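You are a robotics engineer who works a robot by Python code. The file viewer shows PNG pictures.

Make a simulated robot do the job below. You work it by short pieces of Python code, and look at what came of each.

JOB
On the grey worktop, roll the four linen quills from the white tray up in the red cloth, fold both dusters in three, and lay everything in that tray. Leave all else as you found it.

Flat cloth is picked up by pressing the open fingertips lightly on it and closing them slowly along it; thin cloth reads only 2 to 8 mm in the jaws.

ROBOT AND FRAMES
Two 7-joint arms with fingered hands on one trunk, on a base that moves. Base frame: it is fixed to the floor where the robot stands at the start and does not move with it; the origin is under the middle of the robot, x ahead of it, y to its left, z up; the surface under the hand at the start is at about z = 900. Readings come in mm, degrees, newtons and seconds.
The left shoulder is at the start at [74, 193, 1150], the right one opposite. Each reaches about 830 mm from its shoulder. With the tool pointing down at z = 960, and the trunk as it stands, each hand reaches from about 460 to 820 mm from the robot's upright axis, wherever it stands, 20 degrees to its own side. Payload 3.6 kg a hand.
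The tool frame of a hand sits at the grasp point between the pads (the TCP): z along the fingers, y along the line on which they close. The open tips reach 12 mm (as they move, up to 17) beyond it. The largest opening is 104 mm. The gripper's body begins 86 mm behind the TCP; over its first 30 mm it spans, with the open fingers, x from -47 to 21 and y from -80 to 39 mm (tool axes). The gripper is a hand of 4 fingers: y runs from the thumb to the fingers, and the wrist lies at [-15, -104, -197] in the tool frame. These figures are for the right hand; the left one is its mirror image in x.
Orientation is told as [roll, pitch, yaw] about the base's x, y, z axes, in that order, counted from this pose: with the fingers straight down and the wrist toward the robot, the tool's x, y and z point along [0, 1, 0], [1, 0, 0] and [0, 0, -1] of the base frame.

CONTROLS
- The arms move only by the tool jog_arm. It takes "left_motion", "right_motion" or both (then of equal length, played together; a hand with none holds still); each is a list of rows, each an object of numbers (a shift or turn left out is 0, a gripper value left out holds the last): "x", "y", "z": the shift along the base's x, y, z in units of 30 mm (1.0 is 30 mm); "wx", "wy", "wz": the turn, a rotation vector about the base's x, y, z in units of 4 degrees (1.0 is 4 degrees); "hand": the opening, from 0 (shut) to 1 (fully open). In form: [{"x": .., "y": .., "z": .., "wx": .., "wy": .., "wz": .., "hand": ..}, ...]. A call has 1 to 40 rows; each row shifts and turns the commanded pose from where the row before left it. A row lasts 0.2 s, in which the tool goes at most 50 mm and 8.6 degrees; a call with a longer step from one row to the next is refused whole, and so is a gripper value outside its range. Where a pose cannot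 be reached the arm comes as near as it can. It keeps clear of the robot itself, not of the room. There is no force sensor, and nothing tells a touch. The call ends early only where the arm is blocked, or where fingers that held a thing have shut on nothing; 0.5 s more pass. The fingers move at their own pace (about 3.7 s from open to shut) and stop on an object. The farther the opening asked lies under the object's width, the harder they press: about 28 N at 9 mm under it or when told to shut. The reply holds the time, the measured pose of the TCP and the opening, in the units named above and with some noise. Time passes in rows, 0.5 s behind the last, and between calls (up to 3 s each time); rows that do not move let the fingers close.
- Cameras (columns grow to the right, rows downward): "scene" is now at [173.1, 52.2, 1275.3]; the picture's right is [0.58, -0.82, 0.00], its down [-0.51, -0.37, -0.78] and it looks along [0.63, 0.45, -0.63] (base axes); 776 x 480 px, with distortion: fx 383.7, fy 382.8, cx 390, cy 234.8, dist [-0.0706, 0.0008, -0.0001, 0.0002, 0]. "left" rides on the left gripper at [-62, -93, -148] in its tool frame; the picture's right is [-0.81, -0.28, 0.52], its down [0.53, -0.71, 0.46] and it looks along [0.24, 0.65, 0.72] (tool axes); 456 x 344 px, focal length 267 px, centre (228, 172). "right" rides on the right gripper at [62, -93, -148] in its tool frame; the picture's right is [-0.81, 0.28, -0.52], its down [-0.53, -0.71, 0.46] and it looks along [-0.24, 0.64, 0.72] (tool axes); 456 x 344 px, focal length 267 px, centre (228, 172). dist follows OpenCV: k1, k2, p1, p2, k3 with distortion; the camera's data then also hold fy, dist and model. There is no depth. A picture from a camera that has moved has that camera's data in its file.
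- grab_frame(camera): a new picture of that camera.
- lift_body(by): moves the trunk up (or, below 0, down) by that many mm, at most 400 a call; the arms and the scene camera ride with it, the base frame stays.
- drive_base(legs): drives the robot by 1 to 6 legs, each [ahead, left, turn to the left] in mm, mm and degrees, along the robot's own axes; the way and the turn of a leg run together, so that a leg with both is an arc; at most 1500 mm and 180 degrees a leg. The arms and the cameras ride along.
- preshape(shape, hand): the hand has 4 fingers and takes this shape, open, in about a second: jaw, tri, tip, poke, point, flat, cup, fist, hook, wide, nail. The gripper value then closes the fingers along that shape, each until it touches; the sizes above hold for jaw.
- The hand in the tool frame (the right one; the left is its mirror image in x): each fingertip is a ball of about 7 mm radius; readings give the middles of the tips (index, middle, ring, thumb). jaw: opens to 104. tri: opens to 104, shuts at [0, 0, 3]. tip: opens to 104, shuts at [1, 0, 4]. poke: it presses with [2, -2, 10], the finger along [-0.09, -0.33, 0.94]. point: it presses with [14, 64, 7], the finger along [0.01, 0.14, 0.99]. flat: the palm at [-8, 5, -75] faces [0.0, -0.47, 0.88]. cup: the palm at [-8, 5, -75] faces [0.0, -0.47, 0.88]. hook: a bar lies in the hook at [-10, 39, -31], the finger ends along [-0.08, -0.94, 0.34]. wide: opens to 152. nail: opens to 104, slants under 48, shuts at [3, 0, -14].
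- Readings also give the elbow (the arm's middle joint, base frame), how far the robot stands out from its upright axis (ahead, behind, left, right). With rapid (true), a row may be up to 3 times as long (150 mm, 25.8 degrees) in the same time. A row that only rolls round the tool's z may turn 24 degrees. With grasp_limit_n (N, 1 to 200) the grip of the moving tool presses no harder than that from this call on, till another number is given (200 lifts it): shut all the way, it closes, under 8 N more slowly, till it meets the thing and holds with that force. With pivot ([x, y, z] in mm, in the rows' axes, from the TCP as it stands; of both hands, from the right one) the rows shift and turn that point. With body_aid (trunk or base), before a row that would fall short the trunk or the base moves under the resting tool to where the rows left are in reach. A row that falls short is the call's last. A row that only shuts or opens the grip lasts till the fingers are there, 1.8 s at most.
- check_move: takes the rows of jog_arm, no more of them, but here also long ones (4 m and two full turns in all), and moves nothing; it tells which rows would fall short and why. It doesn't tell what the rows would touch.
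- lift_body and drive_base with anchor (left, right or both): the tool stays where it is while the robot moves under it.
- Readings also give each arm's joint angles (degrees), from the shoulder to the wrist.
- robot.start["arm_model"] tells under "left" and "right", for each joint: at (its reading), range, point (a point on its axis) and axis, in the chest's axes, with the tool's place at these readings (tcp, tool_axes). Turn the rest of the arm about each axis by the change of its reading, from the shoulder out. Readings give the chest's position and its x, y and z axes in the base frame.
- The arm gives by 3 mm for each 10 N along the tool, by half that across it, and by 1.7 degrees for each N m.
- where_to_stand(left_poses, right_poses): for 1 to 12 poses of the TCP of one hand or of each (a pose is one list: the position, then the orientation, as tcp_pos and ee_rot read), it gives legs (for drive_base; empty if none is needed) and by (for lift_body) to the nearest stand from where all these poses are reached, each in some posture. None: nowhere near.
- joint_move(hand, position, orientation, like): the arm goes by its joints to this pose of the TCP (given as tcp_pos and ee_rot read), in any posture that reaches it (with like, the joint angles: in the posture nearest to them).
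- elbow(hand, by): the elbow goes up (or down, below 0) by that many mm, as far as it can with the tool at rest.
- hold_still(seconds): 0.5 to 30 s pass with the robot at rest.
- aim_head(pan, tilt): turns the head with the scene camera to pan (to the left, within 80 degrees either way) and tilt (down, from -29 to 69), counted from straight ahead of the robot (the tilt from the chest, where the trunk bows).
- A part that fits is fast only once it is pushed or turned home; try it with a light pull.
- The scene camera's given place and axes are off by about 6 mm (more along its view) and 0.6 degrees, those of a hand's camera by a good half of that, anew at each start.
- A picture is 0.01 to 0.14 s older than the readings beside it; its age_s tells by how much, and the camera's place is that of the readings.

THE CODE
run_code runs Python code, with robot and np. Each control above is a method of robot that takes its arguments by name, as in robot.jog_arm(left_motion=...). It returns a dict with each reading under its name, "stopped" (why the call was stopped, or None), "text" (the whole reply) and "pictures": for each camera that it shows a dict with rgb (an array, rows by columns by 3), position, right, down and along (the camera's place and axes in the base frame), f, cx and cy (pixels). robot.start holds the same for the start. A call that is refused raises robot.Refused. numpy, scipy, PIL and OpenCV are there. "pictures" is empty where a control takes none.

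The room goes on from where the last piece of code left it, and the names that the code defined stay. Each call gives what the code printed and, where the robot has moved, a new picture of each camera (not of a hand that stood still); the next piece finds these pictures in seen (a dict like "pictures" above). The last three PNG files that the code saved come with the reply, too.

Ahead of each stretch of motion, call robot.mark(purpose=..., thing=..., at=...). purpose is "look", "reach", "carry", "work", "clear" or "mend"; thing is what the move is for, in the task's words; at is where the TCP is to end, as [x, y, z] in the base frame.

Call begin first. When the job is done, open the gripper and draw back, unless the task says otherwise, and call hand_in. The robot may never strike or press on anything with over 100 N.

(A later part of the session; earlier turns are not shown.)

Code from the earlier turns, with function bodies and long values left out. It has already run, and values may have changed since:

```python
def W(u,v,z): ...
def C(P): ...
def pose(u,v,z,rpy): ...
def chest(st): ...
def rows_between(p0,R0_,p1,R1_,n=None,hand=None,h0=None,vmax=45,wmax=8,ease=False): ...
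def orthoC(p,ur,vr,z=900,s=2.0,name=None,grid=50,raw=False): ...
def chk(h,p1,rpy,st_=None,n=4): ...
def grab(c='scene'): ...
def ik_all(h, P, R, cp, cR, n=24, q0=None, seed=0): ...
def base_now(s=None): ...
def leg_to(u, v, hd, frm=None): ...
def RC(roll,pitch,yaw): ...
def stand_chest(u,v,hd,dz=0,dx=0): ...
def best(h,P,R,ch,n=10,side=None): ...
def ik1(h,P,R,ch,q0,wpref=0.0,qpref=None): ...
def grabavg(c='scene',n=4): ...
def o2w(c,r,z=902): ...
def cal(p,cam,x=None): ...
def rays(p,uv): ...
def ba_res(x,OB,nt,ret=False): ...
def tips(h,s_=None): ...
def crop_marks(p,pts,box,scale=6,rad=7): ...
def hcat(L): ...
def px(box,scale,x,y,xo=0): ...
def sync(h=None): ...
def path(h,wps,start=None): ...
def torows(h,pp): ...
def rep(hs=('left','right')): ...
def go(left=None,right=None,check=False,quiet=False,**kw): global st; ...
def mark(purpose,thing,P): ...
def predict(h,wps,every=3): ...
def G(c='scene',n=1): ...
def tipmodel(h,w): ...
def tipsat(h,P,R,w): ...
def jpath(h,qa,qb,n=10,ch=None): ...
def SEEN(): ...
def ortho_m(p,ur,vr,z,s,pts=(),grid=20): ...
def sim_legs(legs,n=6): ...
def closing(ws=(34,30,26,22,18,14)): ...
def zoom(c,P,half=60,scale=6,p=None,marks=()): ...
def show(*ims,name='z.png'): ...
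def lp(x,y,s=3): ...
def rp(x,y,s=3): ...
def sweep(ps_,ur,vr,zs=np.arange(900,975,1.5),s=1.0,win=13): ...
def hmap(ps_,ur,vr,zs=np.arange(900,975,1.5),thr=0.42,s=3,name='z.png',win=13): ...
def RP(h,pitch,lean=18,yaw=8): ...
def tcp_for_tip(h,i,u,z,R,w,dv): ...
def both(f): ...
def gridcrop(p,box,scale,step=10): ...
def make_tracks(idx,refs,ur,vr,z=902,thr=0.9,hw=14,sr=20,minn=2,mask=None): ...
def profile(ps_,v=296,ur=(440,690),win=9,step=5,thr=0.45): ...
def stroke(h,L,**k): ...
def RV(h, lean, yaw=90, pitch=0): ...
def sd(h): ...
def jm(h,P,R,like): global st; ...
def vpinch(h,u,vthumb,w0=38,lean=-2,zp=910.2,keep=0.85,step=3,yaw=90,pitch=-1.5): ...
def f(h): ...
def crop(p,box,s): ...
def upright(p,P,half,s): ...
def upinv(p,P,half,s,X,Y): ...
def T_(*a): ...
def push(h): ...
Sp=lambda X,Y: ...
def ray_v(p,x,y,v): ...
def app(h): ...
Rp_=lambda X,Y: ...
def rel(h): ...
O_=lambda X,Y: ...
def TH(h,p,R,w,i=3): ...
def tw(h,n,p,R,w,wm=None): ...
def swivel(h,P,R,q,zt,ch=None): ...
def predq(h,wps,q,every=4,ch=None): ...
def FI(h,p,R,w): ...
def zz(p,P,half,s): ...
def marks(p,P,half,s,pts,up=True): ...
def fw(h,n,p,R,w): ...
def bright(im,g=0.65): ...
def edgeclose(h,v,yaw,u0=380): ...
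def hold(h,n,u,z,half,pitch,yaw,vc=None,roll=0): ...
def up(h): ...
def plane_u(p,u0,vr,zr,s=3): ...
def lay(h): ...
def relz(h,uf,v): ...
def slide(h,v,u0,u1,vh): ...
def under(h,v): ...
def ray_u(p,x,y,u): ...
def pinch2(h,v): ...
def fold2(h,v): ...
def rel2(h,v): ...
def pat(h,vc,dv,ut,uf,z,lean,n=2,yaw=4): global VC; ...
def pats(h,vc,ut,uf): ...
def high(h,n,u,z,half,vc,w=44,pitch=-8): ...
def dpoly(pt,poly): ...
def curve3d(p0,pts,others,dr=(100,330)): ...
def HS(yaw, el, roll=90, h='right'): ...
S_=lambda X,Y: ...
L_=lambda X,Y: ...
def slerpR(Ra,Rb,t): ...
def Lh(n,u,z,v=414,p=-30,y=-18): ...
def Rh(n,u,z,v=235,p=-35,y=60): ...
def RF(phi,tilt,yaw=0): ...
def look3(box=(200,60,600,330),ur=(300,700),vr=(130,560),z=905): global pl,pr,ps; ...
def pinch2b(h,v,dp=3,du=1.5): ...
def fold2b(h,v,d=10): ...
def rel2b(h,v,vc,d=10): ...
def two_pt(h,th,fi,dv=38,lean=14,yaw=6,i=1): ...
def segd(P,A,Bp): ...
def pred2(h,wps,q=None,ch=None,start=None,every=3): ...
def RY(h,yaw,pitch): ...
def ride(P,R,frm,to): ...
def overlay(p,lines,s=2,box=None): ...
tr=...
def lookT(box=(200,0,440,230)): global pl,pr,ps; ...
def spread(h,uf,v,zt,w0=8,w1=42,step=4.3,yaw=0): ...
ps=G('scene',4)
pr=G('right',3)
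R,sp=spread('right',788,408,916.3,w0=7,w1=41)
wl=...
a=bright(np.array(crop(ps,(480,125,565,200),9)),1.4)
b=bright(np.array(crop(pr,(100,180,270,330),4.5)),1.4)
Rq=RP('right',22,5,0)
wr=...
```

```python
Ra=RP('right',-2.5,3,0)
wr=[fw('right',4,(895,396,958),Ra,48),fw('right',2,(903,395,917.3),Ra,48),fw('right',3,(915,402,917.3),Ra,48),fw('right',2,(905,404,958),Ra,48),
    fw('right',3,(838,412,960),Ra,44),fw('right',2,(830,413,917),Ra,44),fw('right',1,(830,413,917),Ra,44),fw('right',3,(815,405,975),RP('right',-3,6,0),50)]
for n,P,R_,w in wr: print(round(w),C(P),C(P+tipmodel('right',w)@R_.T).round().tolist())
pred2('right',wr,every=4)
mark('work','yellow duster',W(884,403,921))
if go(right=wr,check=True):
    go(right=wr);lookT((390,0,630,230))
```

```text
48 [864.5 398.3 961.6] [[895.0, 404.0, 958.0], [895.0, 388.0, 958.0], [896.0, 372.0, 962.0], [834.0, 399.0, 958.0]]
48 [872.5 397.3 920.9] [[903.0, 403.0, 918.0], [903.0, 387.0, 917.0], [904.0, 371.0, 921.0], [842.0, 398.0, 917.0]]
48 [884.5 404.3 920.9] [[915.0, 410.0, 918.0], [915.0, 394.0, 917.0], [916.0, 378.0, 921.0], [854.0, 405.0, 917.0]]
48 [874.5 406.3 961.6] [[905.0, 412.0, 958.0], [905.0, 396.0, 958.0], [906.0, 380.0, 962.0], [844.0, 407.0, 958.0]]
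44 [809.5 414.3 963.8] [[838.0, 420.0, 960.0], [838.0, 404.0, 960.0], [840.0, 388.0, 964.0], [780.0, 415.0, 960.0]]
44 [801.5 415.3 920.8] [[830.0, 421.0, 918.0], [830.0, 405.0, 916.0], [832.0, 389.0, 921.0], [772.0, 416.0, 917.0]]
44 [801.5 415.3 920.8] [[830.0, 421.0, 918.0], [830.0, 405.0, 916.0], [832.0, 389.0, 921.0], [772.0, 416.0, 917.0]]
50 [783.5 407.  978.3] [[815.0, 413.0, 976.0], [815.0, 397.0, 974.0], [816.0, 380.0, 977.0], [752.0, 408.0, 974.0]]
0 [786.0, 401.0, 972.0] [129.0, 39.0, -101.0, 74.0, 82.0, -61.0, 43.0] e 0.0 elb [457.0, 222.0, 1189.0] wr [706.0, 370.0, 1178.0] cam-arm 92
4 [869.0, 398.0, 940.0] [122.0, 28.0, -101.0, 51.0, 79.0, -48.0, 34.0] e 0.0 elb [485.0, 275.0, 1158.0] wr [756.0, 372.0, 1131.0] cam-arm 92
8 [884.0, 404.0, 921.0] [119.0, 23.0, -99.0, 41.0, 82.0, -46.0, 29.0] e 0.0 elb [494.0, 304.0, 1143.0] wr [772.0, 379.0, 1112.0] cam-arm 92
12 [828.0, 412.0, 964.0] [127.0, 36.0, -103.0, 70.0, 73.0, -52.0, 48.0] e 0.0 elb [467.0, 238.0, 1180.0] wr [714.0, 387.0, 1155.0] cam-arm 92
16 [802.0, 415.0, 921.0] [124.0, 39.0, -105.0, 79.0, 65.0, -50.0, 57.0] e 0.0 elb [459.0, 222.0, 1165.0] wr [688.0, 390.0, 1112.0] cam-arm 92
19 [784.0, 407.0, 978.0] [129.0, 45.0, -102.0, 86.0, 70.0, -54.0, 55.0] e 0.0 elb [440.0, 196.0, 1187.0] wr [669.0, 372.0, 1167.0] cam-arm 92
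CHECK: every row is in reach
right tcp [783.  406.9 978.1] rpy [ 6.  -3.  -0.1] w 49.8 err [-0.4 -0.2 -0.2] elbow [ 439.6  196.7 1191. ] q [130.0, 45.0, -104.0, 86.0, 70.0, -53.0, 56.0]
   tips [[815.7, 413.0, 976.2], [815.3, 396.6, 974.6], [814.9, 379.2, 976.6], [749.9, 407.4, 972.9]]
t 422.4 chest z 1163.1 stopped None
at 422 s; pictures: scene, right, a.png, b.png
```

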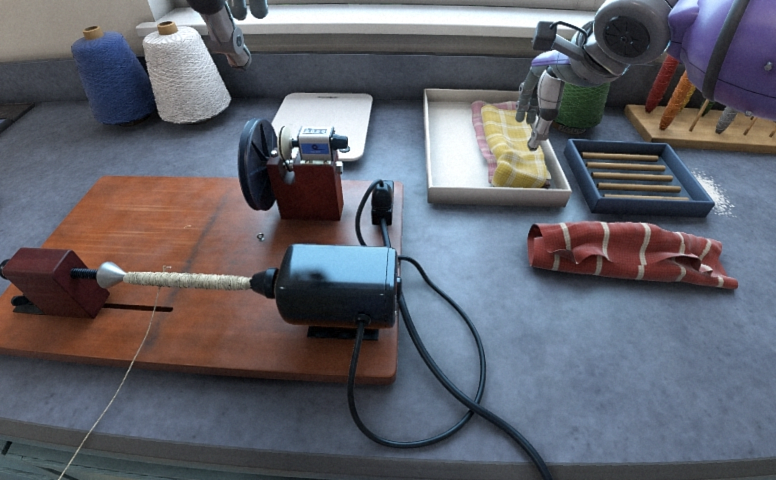

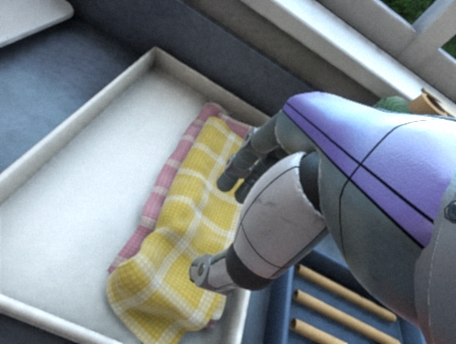

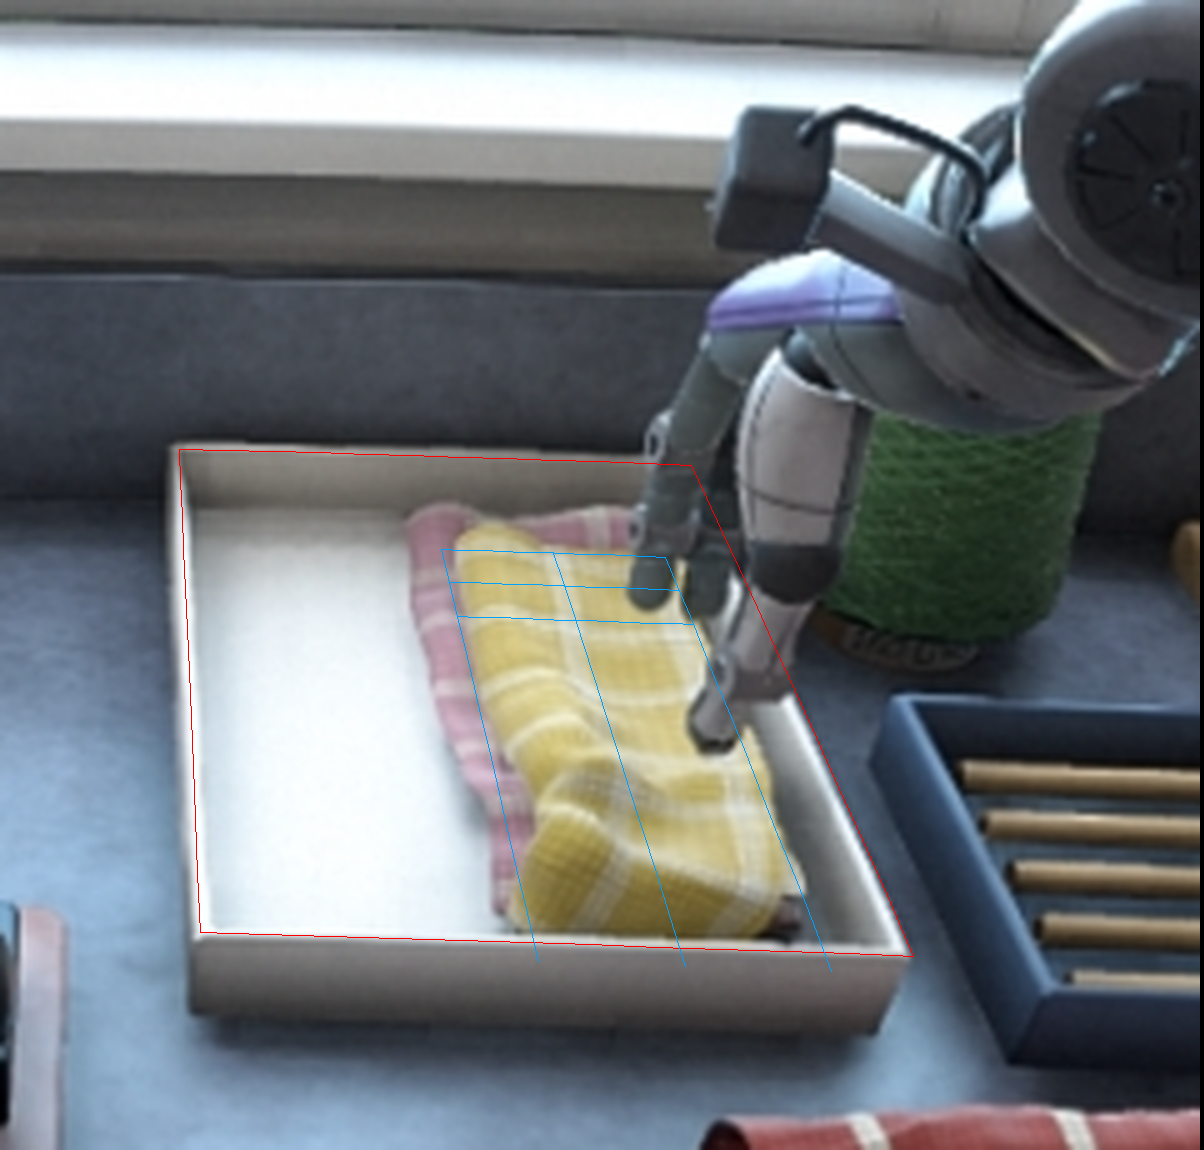

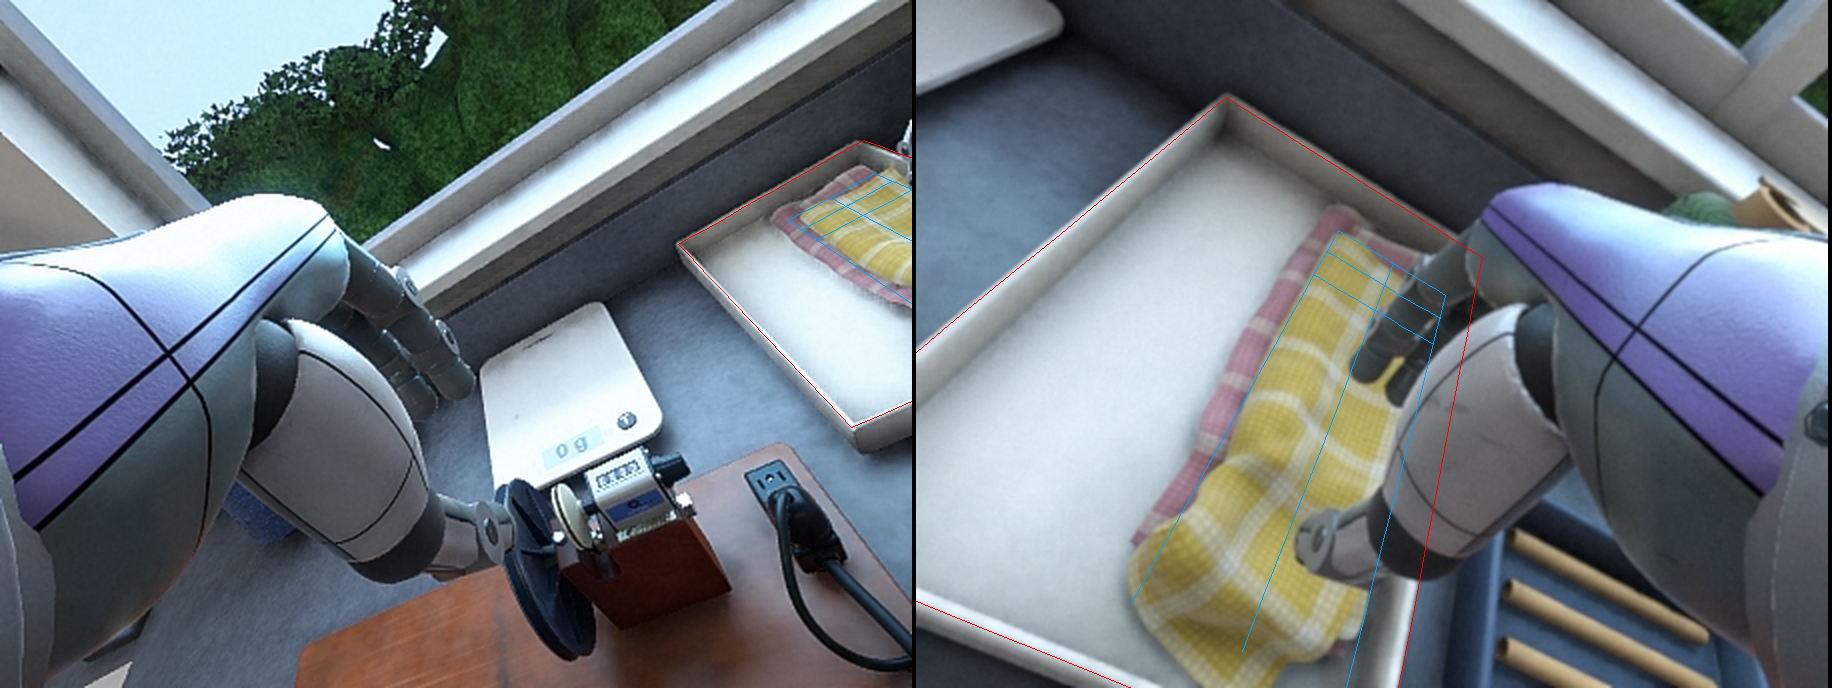

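```python
Hh,Cf=sweep([ps,pr],(705,995),(352,480),zs=np.arange(902,965,1.5),win=9)
np.set_printoptions(linewidth=200)
print('v  ',[480-c for c in range(10,125,10)])
for r in range(10,290,10):
    print(995-r,[int(Hh[r,c]-904) if Cf[r,c]>0.5 else -1 for c in range(10,125,10)])
show(orthoC(ps,(690,1000),(340,560),z=928,s=3),orthoC(pr,(690,1000),(340,560),z=928,s=3),name='a.png')
```

```text
v   [470, 460, 450, 440, 430, 420, 410, 400, 390, 380, 370, 360]
985 [-1, 8, 17, -1, -1, -1, -1, 17, -1, -1, -1, -1]
975 [-1, -1, 16, -1, -1, 17, 16, 19, -1, -1, -1, -1]
965 [-1, 5, -1, -1, 16, -1, 16, 19, -1, -1, -1, -1]
955 [-1, 4, -1, -1, -1, -1, -1, -1, -1, -1, -1, -1]
945 [-1, 4, 19, -1, -1, -1, -1, -1, -1, -1, -1, -1]
935 [4, 2, 17, -1, -1, -1, 19, -1, -1, -1, -1, -1]
925 [2, -1, -1, -1, 22, 19, 17, -1, -1, -1, -1, -1]
915 [4, 4, 13, -1, -1, 19, 19, -1, -1, -1, -1, -1]
905 [-1, -1, 11, -1, -1, 17, -1, -1, -1, -1, -1, -1]
895 [-1, 4, 10, 20, -1, -1, -1, -1, -1, 38, -1, -1]
885 [-1, 4, 11, -1, -1, 16, -1, -1, 44, -1, -1, -1]
875 [-1, 5, 11, -1, -1, 17, -1, -1, -1, -1, -1, -1]
865 [-1, -1, -1, -1, 19, -1, -1, -1, -1, -1, -1, -1]
855 [-1, 7, 8, 17, 20, -1, -1, -1, -1, -1, -1, -1]
845 [-1, 7, -1, -1, -1, -1, -1, 53, -1, -1, -1, -1]
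835 [-1, -1, -1, -1, -1, -1, -1, 59, -1, -1, -1, -1]
825 [-1, -1, -1, -1, -1, -1, -1, -1, -1, -1, -1, -1]
815 [-1, -1, -1, 23, 25, -1, -1, -1, -1, -1, -1, -1]
805 [-1, -1, -1, -1, -1, -1, -1, -1, -1, -1, -1, -1]
795 [-1, 10, -1, -1, -1, -1, -1, -1, -1, -1, -1, -1]
785 [-1, -1, -1, 25, -1, -1, -1, -1, -1, -1, -1, -1]
775 [-1, -1, -1, -1, -1, -1, -1, -1, -1, -1, -1, -1]
765 [-1, 5, -1, -1, -1, -1, -1, -1, -1, -1, -1, -1]
755 [-1, 4, -1, -1, -1, -1, -1, -1, -1, -1, 16, 13]
745 [-1, 4, -1, -1, -1, 29, -1, -1, 25, -1, 17, 16]
735 [-1, -1, -1, -1, 32, -1, -1, -1, -1, -1, -1, -1]
725 [-1, -1, -1, -1, -1, -1, -1, -1, -1, -1, -1, -1]
715 [-1, -1, -1, -1, -1, -1, -1, -1, -1, -1, -1, -1]
at 422 s; pictures: a.png
```

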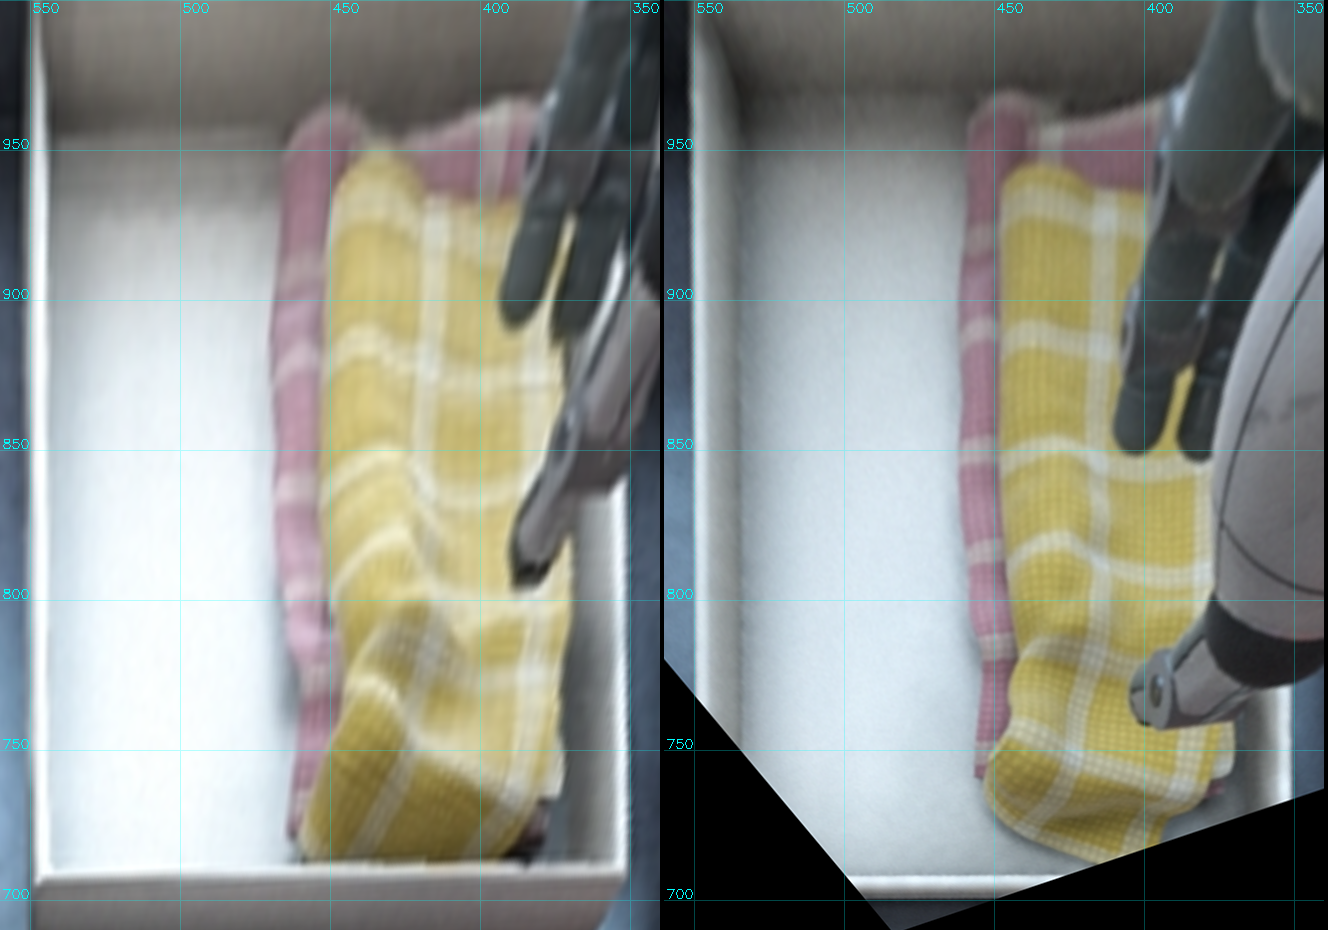

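```python
Ra=RP('right',-2.5,3,0)
wr=[tw('right',2,(744,428,962),Ra,38),tw('right',2,(742,431,917.5),Ra,38),tw('right',1,(742,431,917.5),Ra,38),tw('right',2,(740,428,968),Ra,38)]
mark('work','yellow duster',W(768,431,921));go(right=wr,quiet=True)
wr=[(4,W(690,360,1010),RP('right',-2,7,2),62),(5,W(604,296,985),RP('right',-1.5,10,5),84)]
pred2('right',wr,every=4)
mark('reach','red cloth roll',W(604,296,985));go(right=wr)
ps=G('scene',4);pl=G('left',3);pr=G('right',4)
show(overlay(ps,tr,4,(400,60,776,320)),name='a.png')
show(orthoC(ps,(530,720),(140,460),z=925,s=3),orthoC(pr,(530,720),(140,460),z=925,s=3),name='o.png')
show(np.array(crop(pr,(0,0,456,344),3)),name='b.png')
```

```text
0 [746.0, 409.0, 987.0] [132.0, 49.0, -104.0, 96.0, 67.0, -59.0, 60.0] e 0.0 elb [425.0, 180.0, 1198.0] wr [634.0, 380.0, 1178.0] cam-arm 92
4 [672.0, 346.0, 1010.0] [136.0, 68.0, -102.0, 112.0, 73.0, -59.0, 53.0] e 0.0 elb [343.0, 112.0, 1190.0] wr [563.0, 300.0, 1200.0] cam-arm 92
8 [604.0, 296.0, 985.0] [136.0, 86.0, -103.0, 122.0, 76.0, -56.0, 43.0] e 0.0 elb [259.0, 77.0, 1162.0] wr [499.0, 238.0, 1174.0] cam-arm 92
right tcp [604.3 294.8 985.4] rpy [ 9.8 -1.7  5.2] w 83.5 err [ 0.3 -1.2  0.4] elbow [ 258.5   77.1 1160. ] q [134.0, 86.0, -101.0, 122.0, 76.0, -56.0, 42.0]
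   tips [[652.3, 305.7, 983.6], [655.0, 289.2, 981.0], [656.2, 271.4, 981.8], [554.9, 290.9, 980.7]]
t 427.1 chest z 1161.6 stopped None
at 427 s; pictures: scene, right, a.png, o.png, b.png
```

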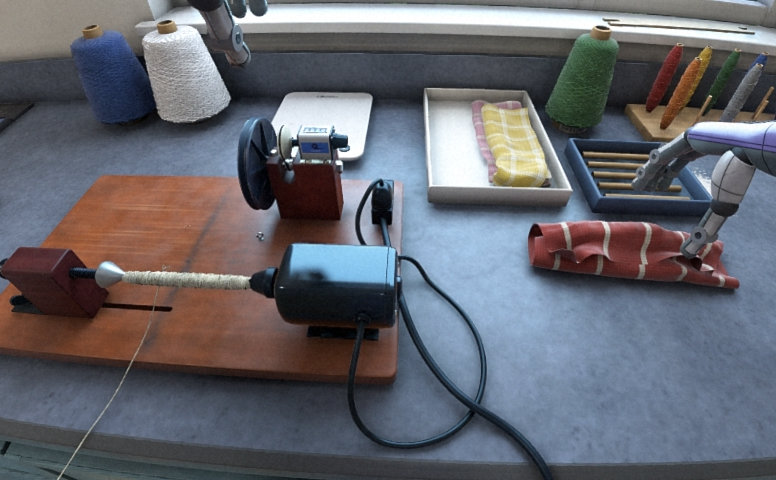

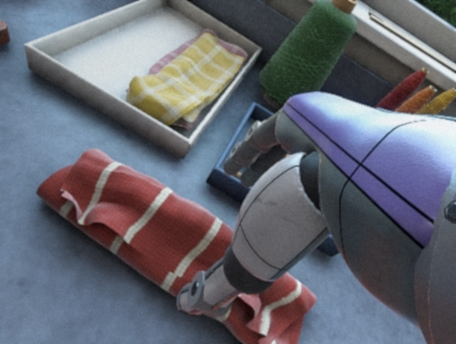

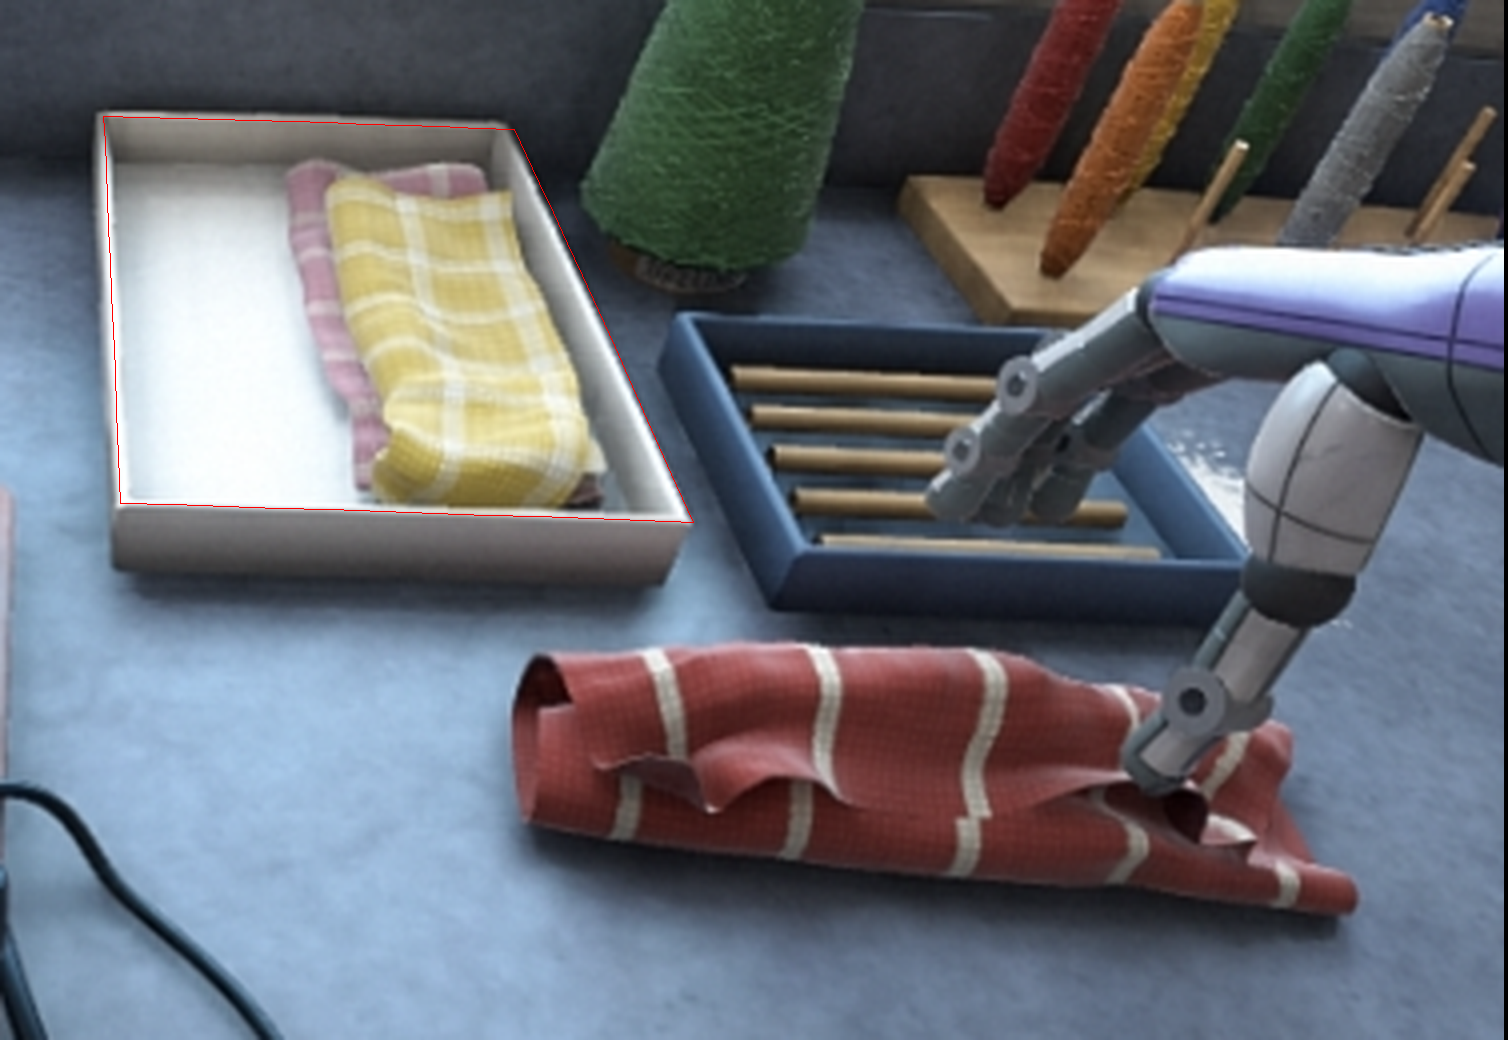

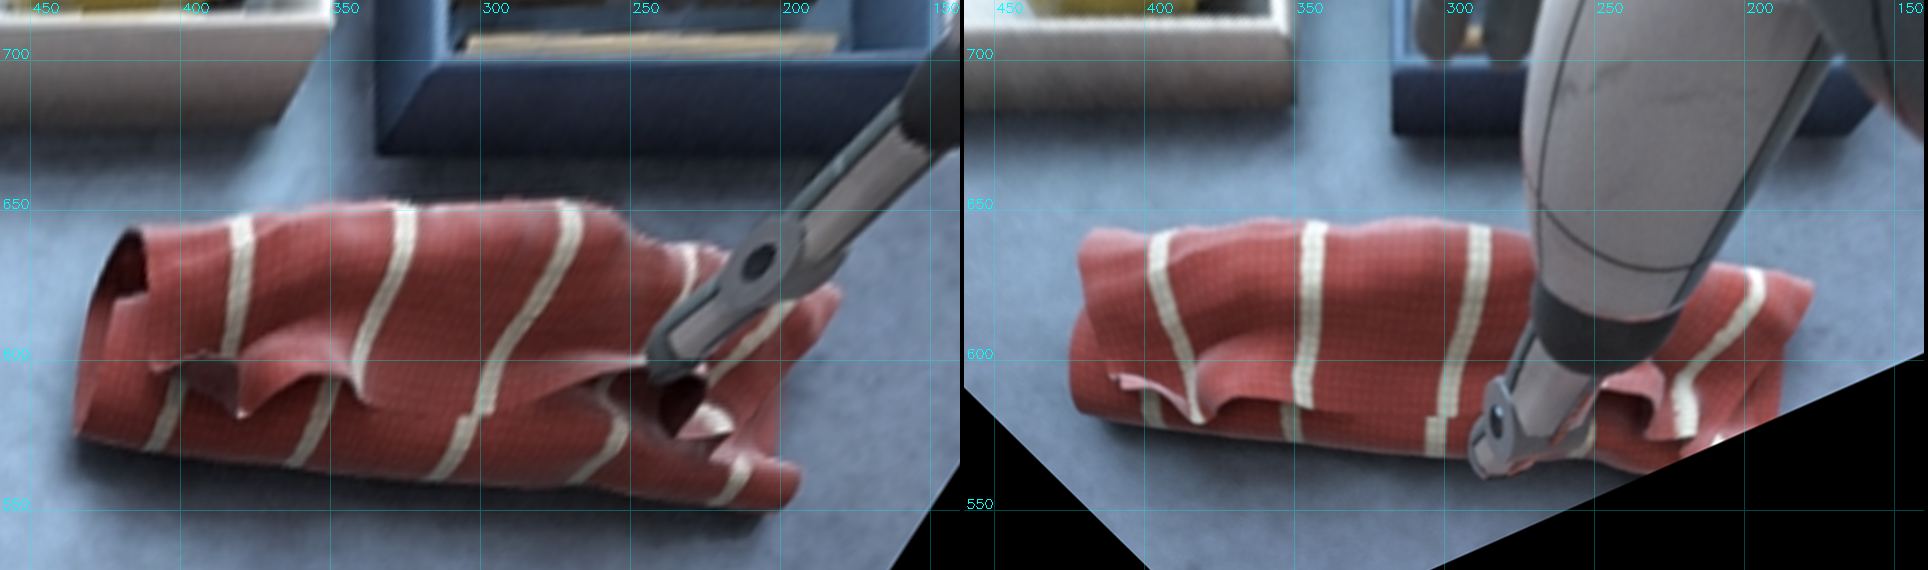

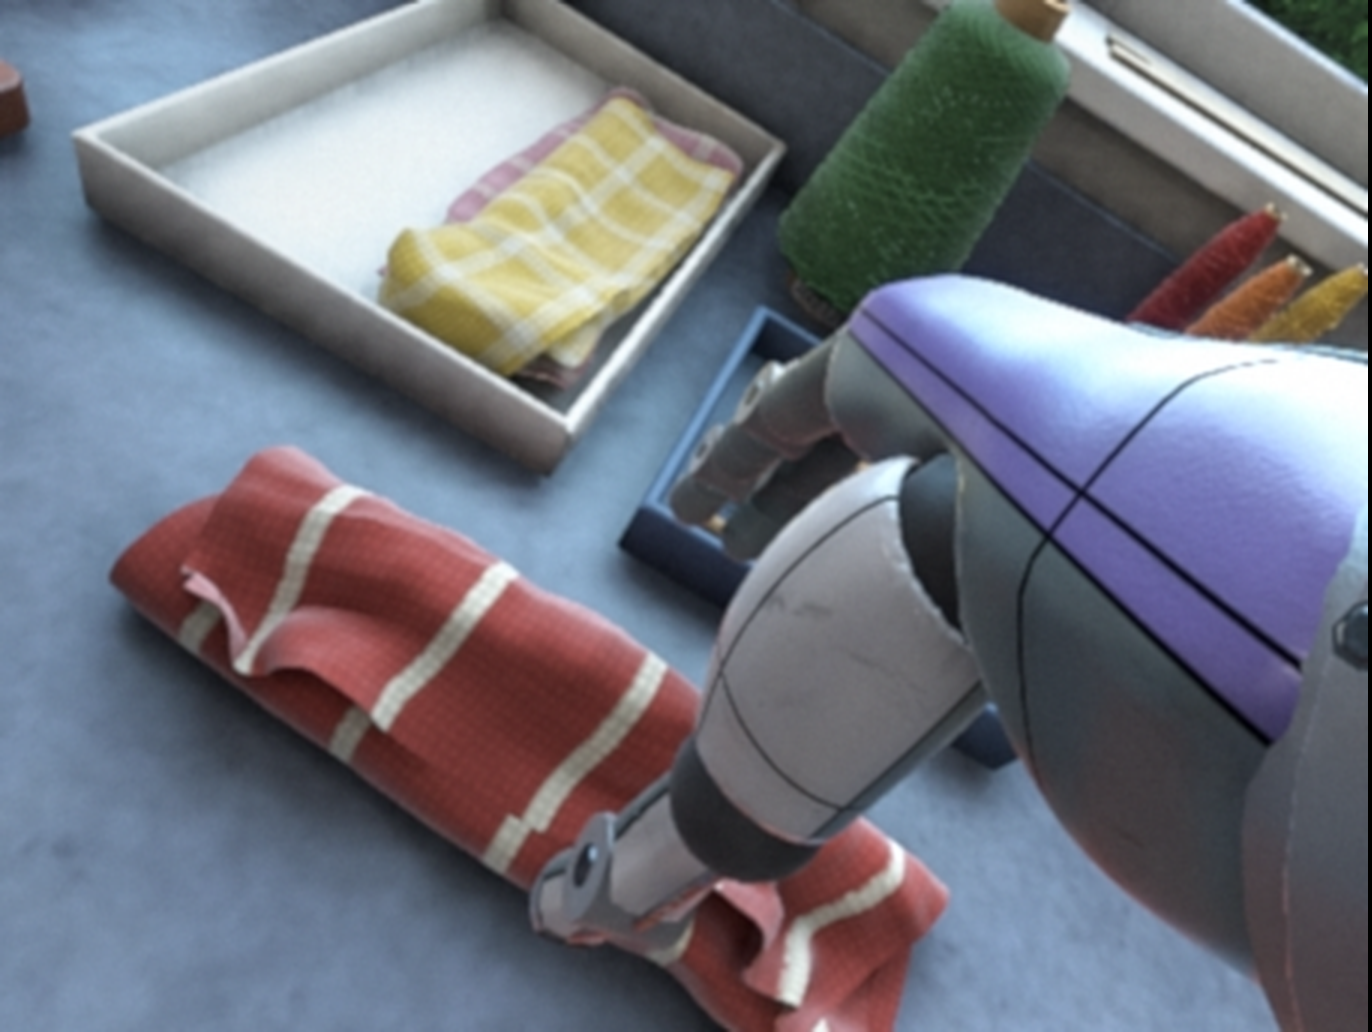

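```python
Rg=RP('right',-1.5,10,-5)
wr=[(3,W(606,297,945),Rg,84),(3,W(606,297,915.3),Rg,84),(1,None,None,72),(1,None,None,62),(1,None,None,0),(2,None,None,0)]
print(C(W(606,297,915.3)+tipmodel('right',84)@Rg.T),C(W(606,297,915.3)+tipmodel('right',50)@Rg.T))
mark('reach','red cloth roll',W(606,297,915))
go(right=wr,grasp_limit_n=9)
ps=G('scene',4);pr=G('right',4)
show(overlay(ps,tr,5,(500,140,776,320)),name='a.png')
show(np.array(crop(pr,(0,0,456,344),3)),name='b.png')
```

```text
[[654.1 299.5 914. ]
 [654.2 282.7 910.7]
 [653.4 265.6 911.6]
 [557.3 302.1 912.5]] [[637.6 300.8 912.6]
 [636.8 284.4 909.4]
 [636.7 267.9 911.6]
 [574.2 300.5 912.1]]
right tcp [607.  295.8 915.4] rpy [10.1 -1.7 -4.8] w 59.4 err [ 1.  -1.2  0.1] elbow [ 269.    79.1 1150. ] q [125.0, 84.0, -105.0, 124.0, 56.0, -51.0, 64.0]
   tips [[643.4, 299.6, 913.2], [643.1, 282.4, 910.7], [640.1, 265.9, 911.4], [569.3, 299.9, 911.9]]
t 430.4 chest z 1161.6 stopped None
at 430 s; pictures: scene, right, a.png, b.png
```

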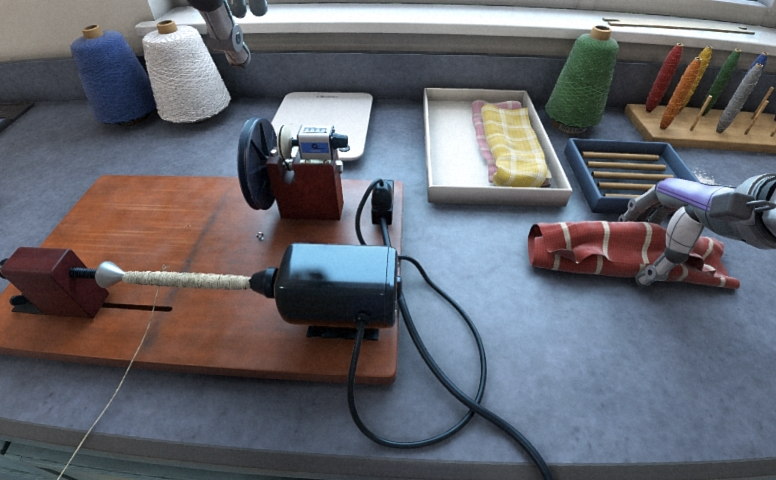

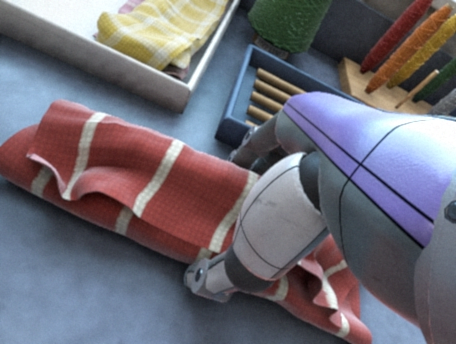

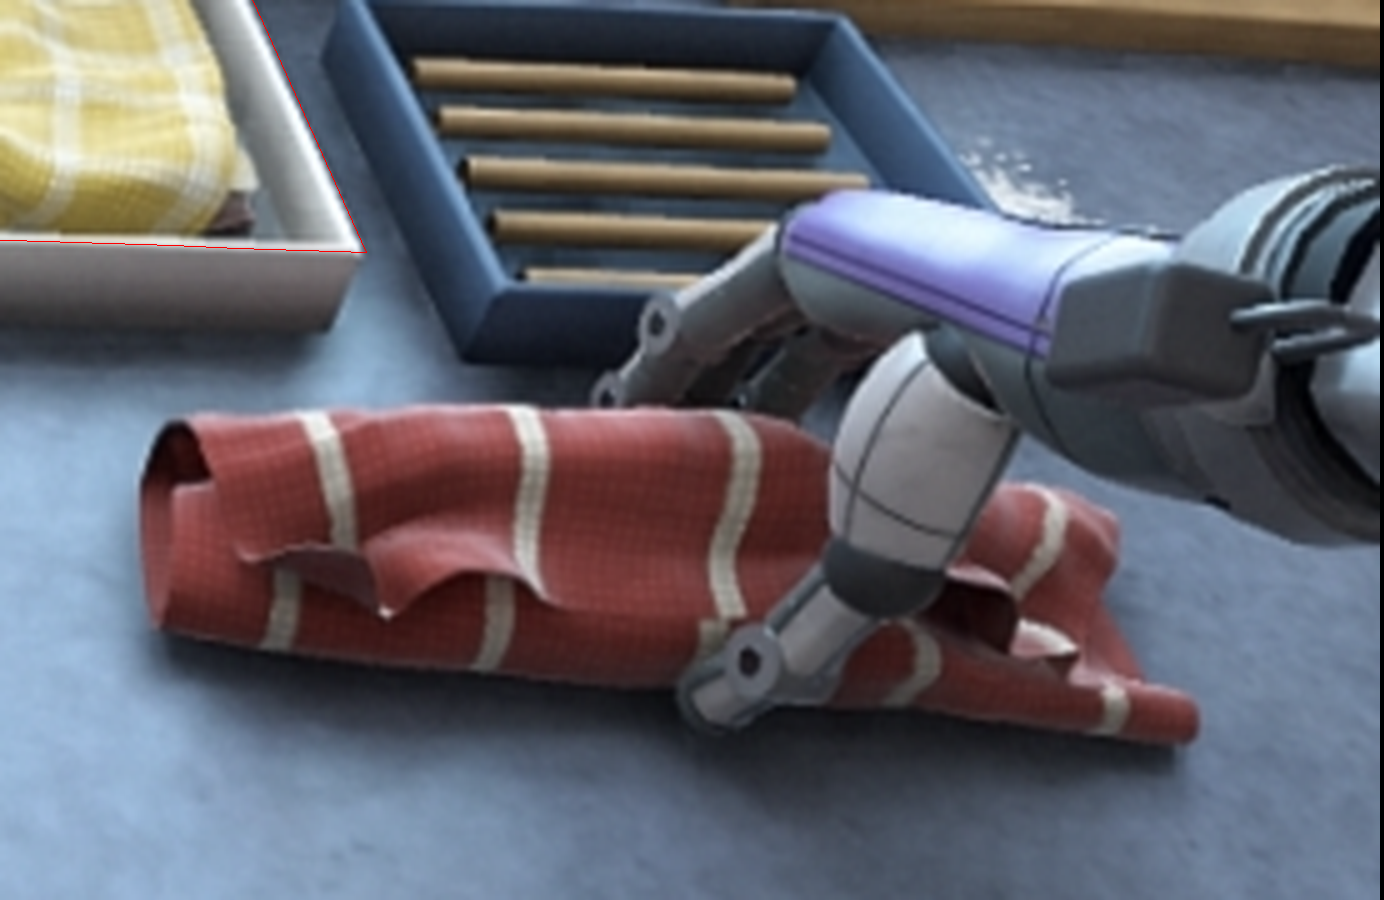

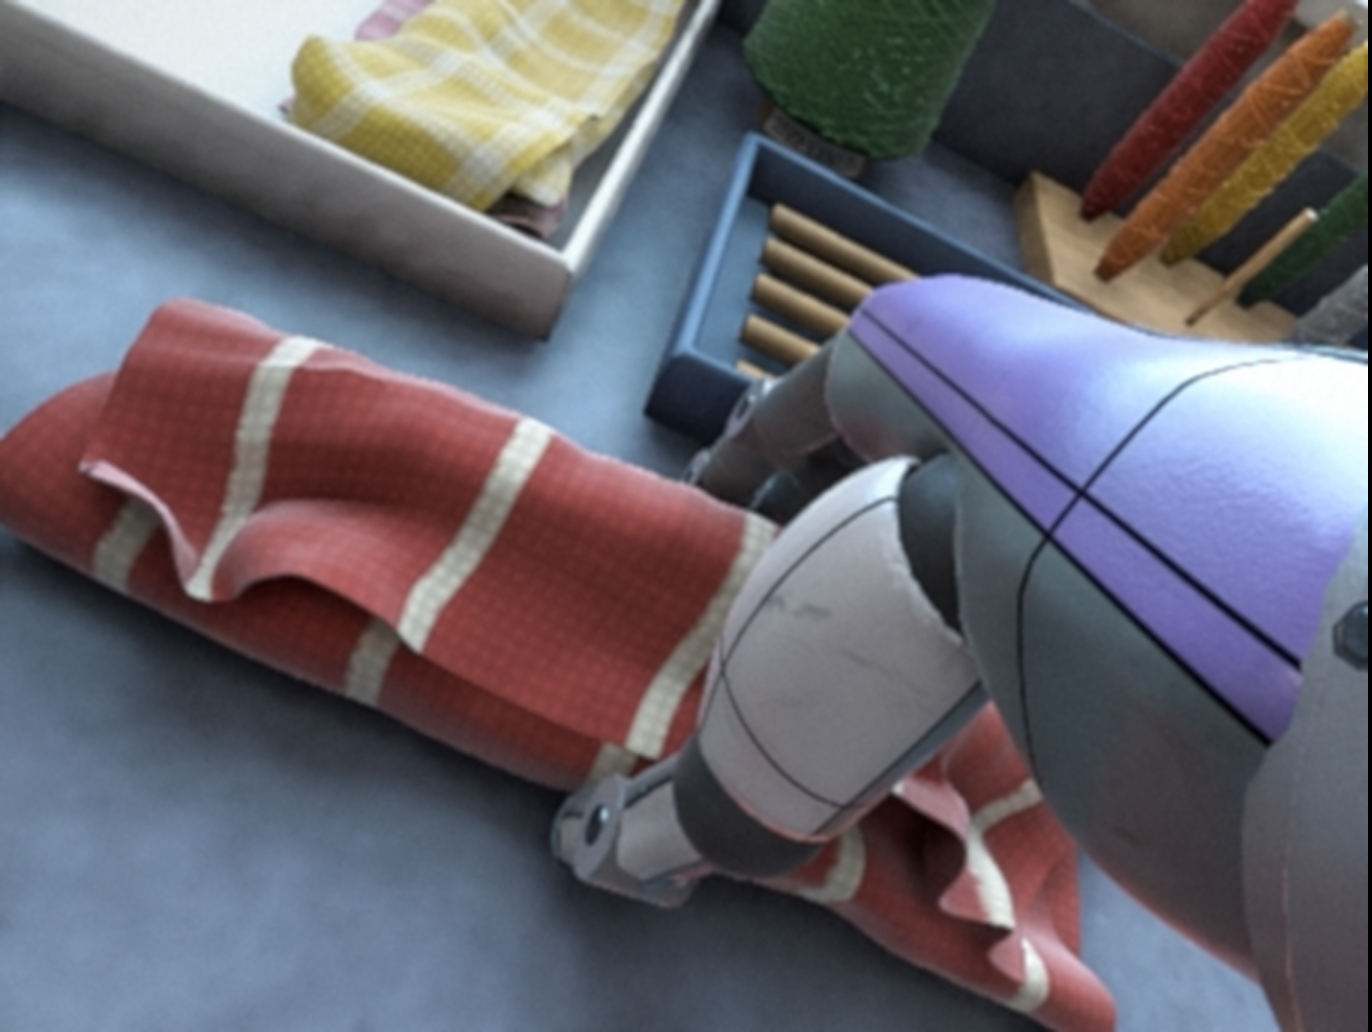

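```python
mark('carry','red cloth roll',W(606,297,940))
go(right=[(2,W(606,297,923),None,0),(2,W(606,297,940),None,0)])
ps=G('scene',4);pr=G('right',4)
show(overlay(ps,tr,5,(500,140,776,320)),name='a.png')
show(np.array(crop(pr,(0,0,456,344),3)),name='b.png')
```

```text
right tcp [606.5 295.8 940. ] rpy [10.1 -1.7 -4.8] w 59.1 err [ 0.5 -1.2  0. ] elbow [ 265.9   78.7 1153. ] q [127.0, 84.0, -103.0, 125.0, 60.0, -55.0, 62.0]
   tips [[642.9, 299.6, 937.8], [642.5, 282.4, 935.3], [639.6, 265.9, 936.0], [568.8, 299.9, 936.5]]
t 431.6 chest z 1161.6 stopped None
at 432 s; pictures: scene, right, a.png, b.png
```

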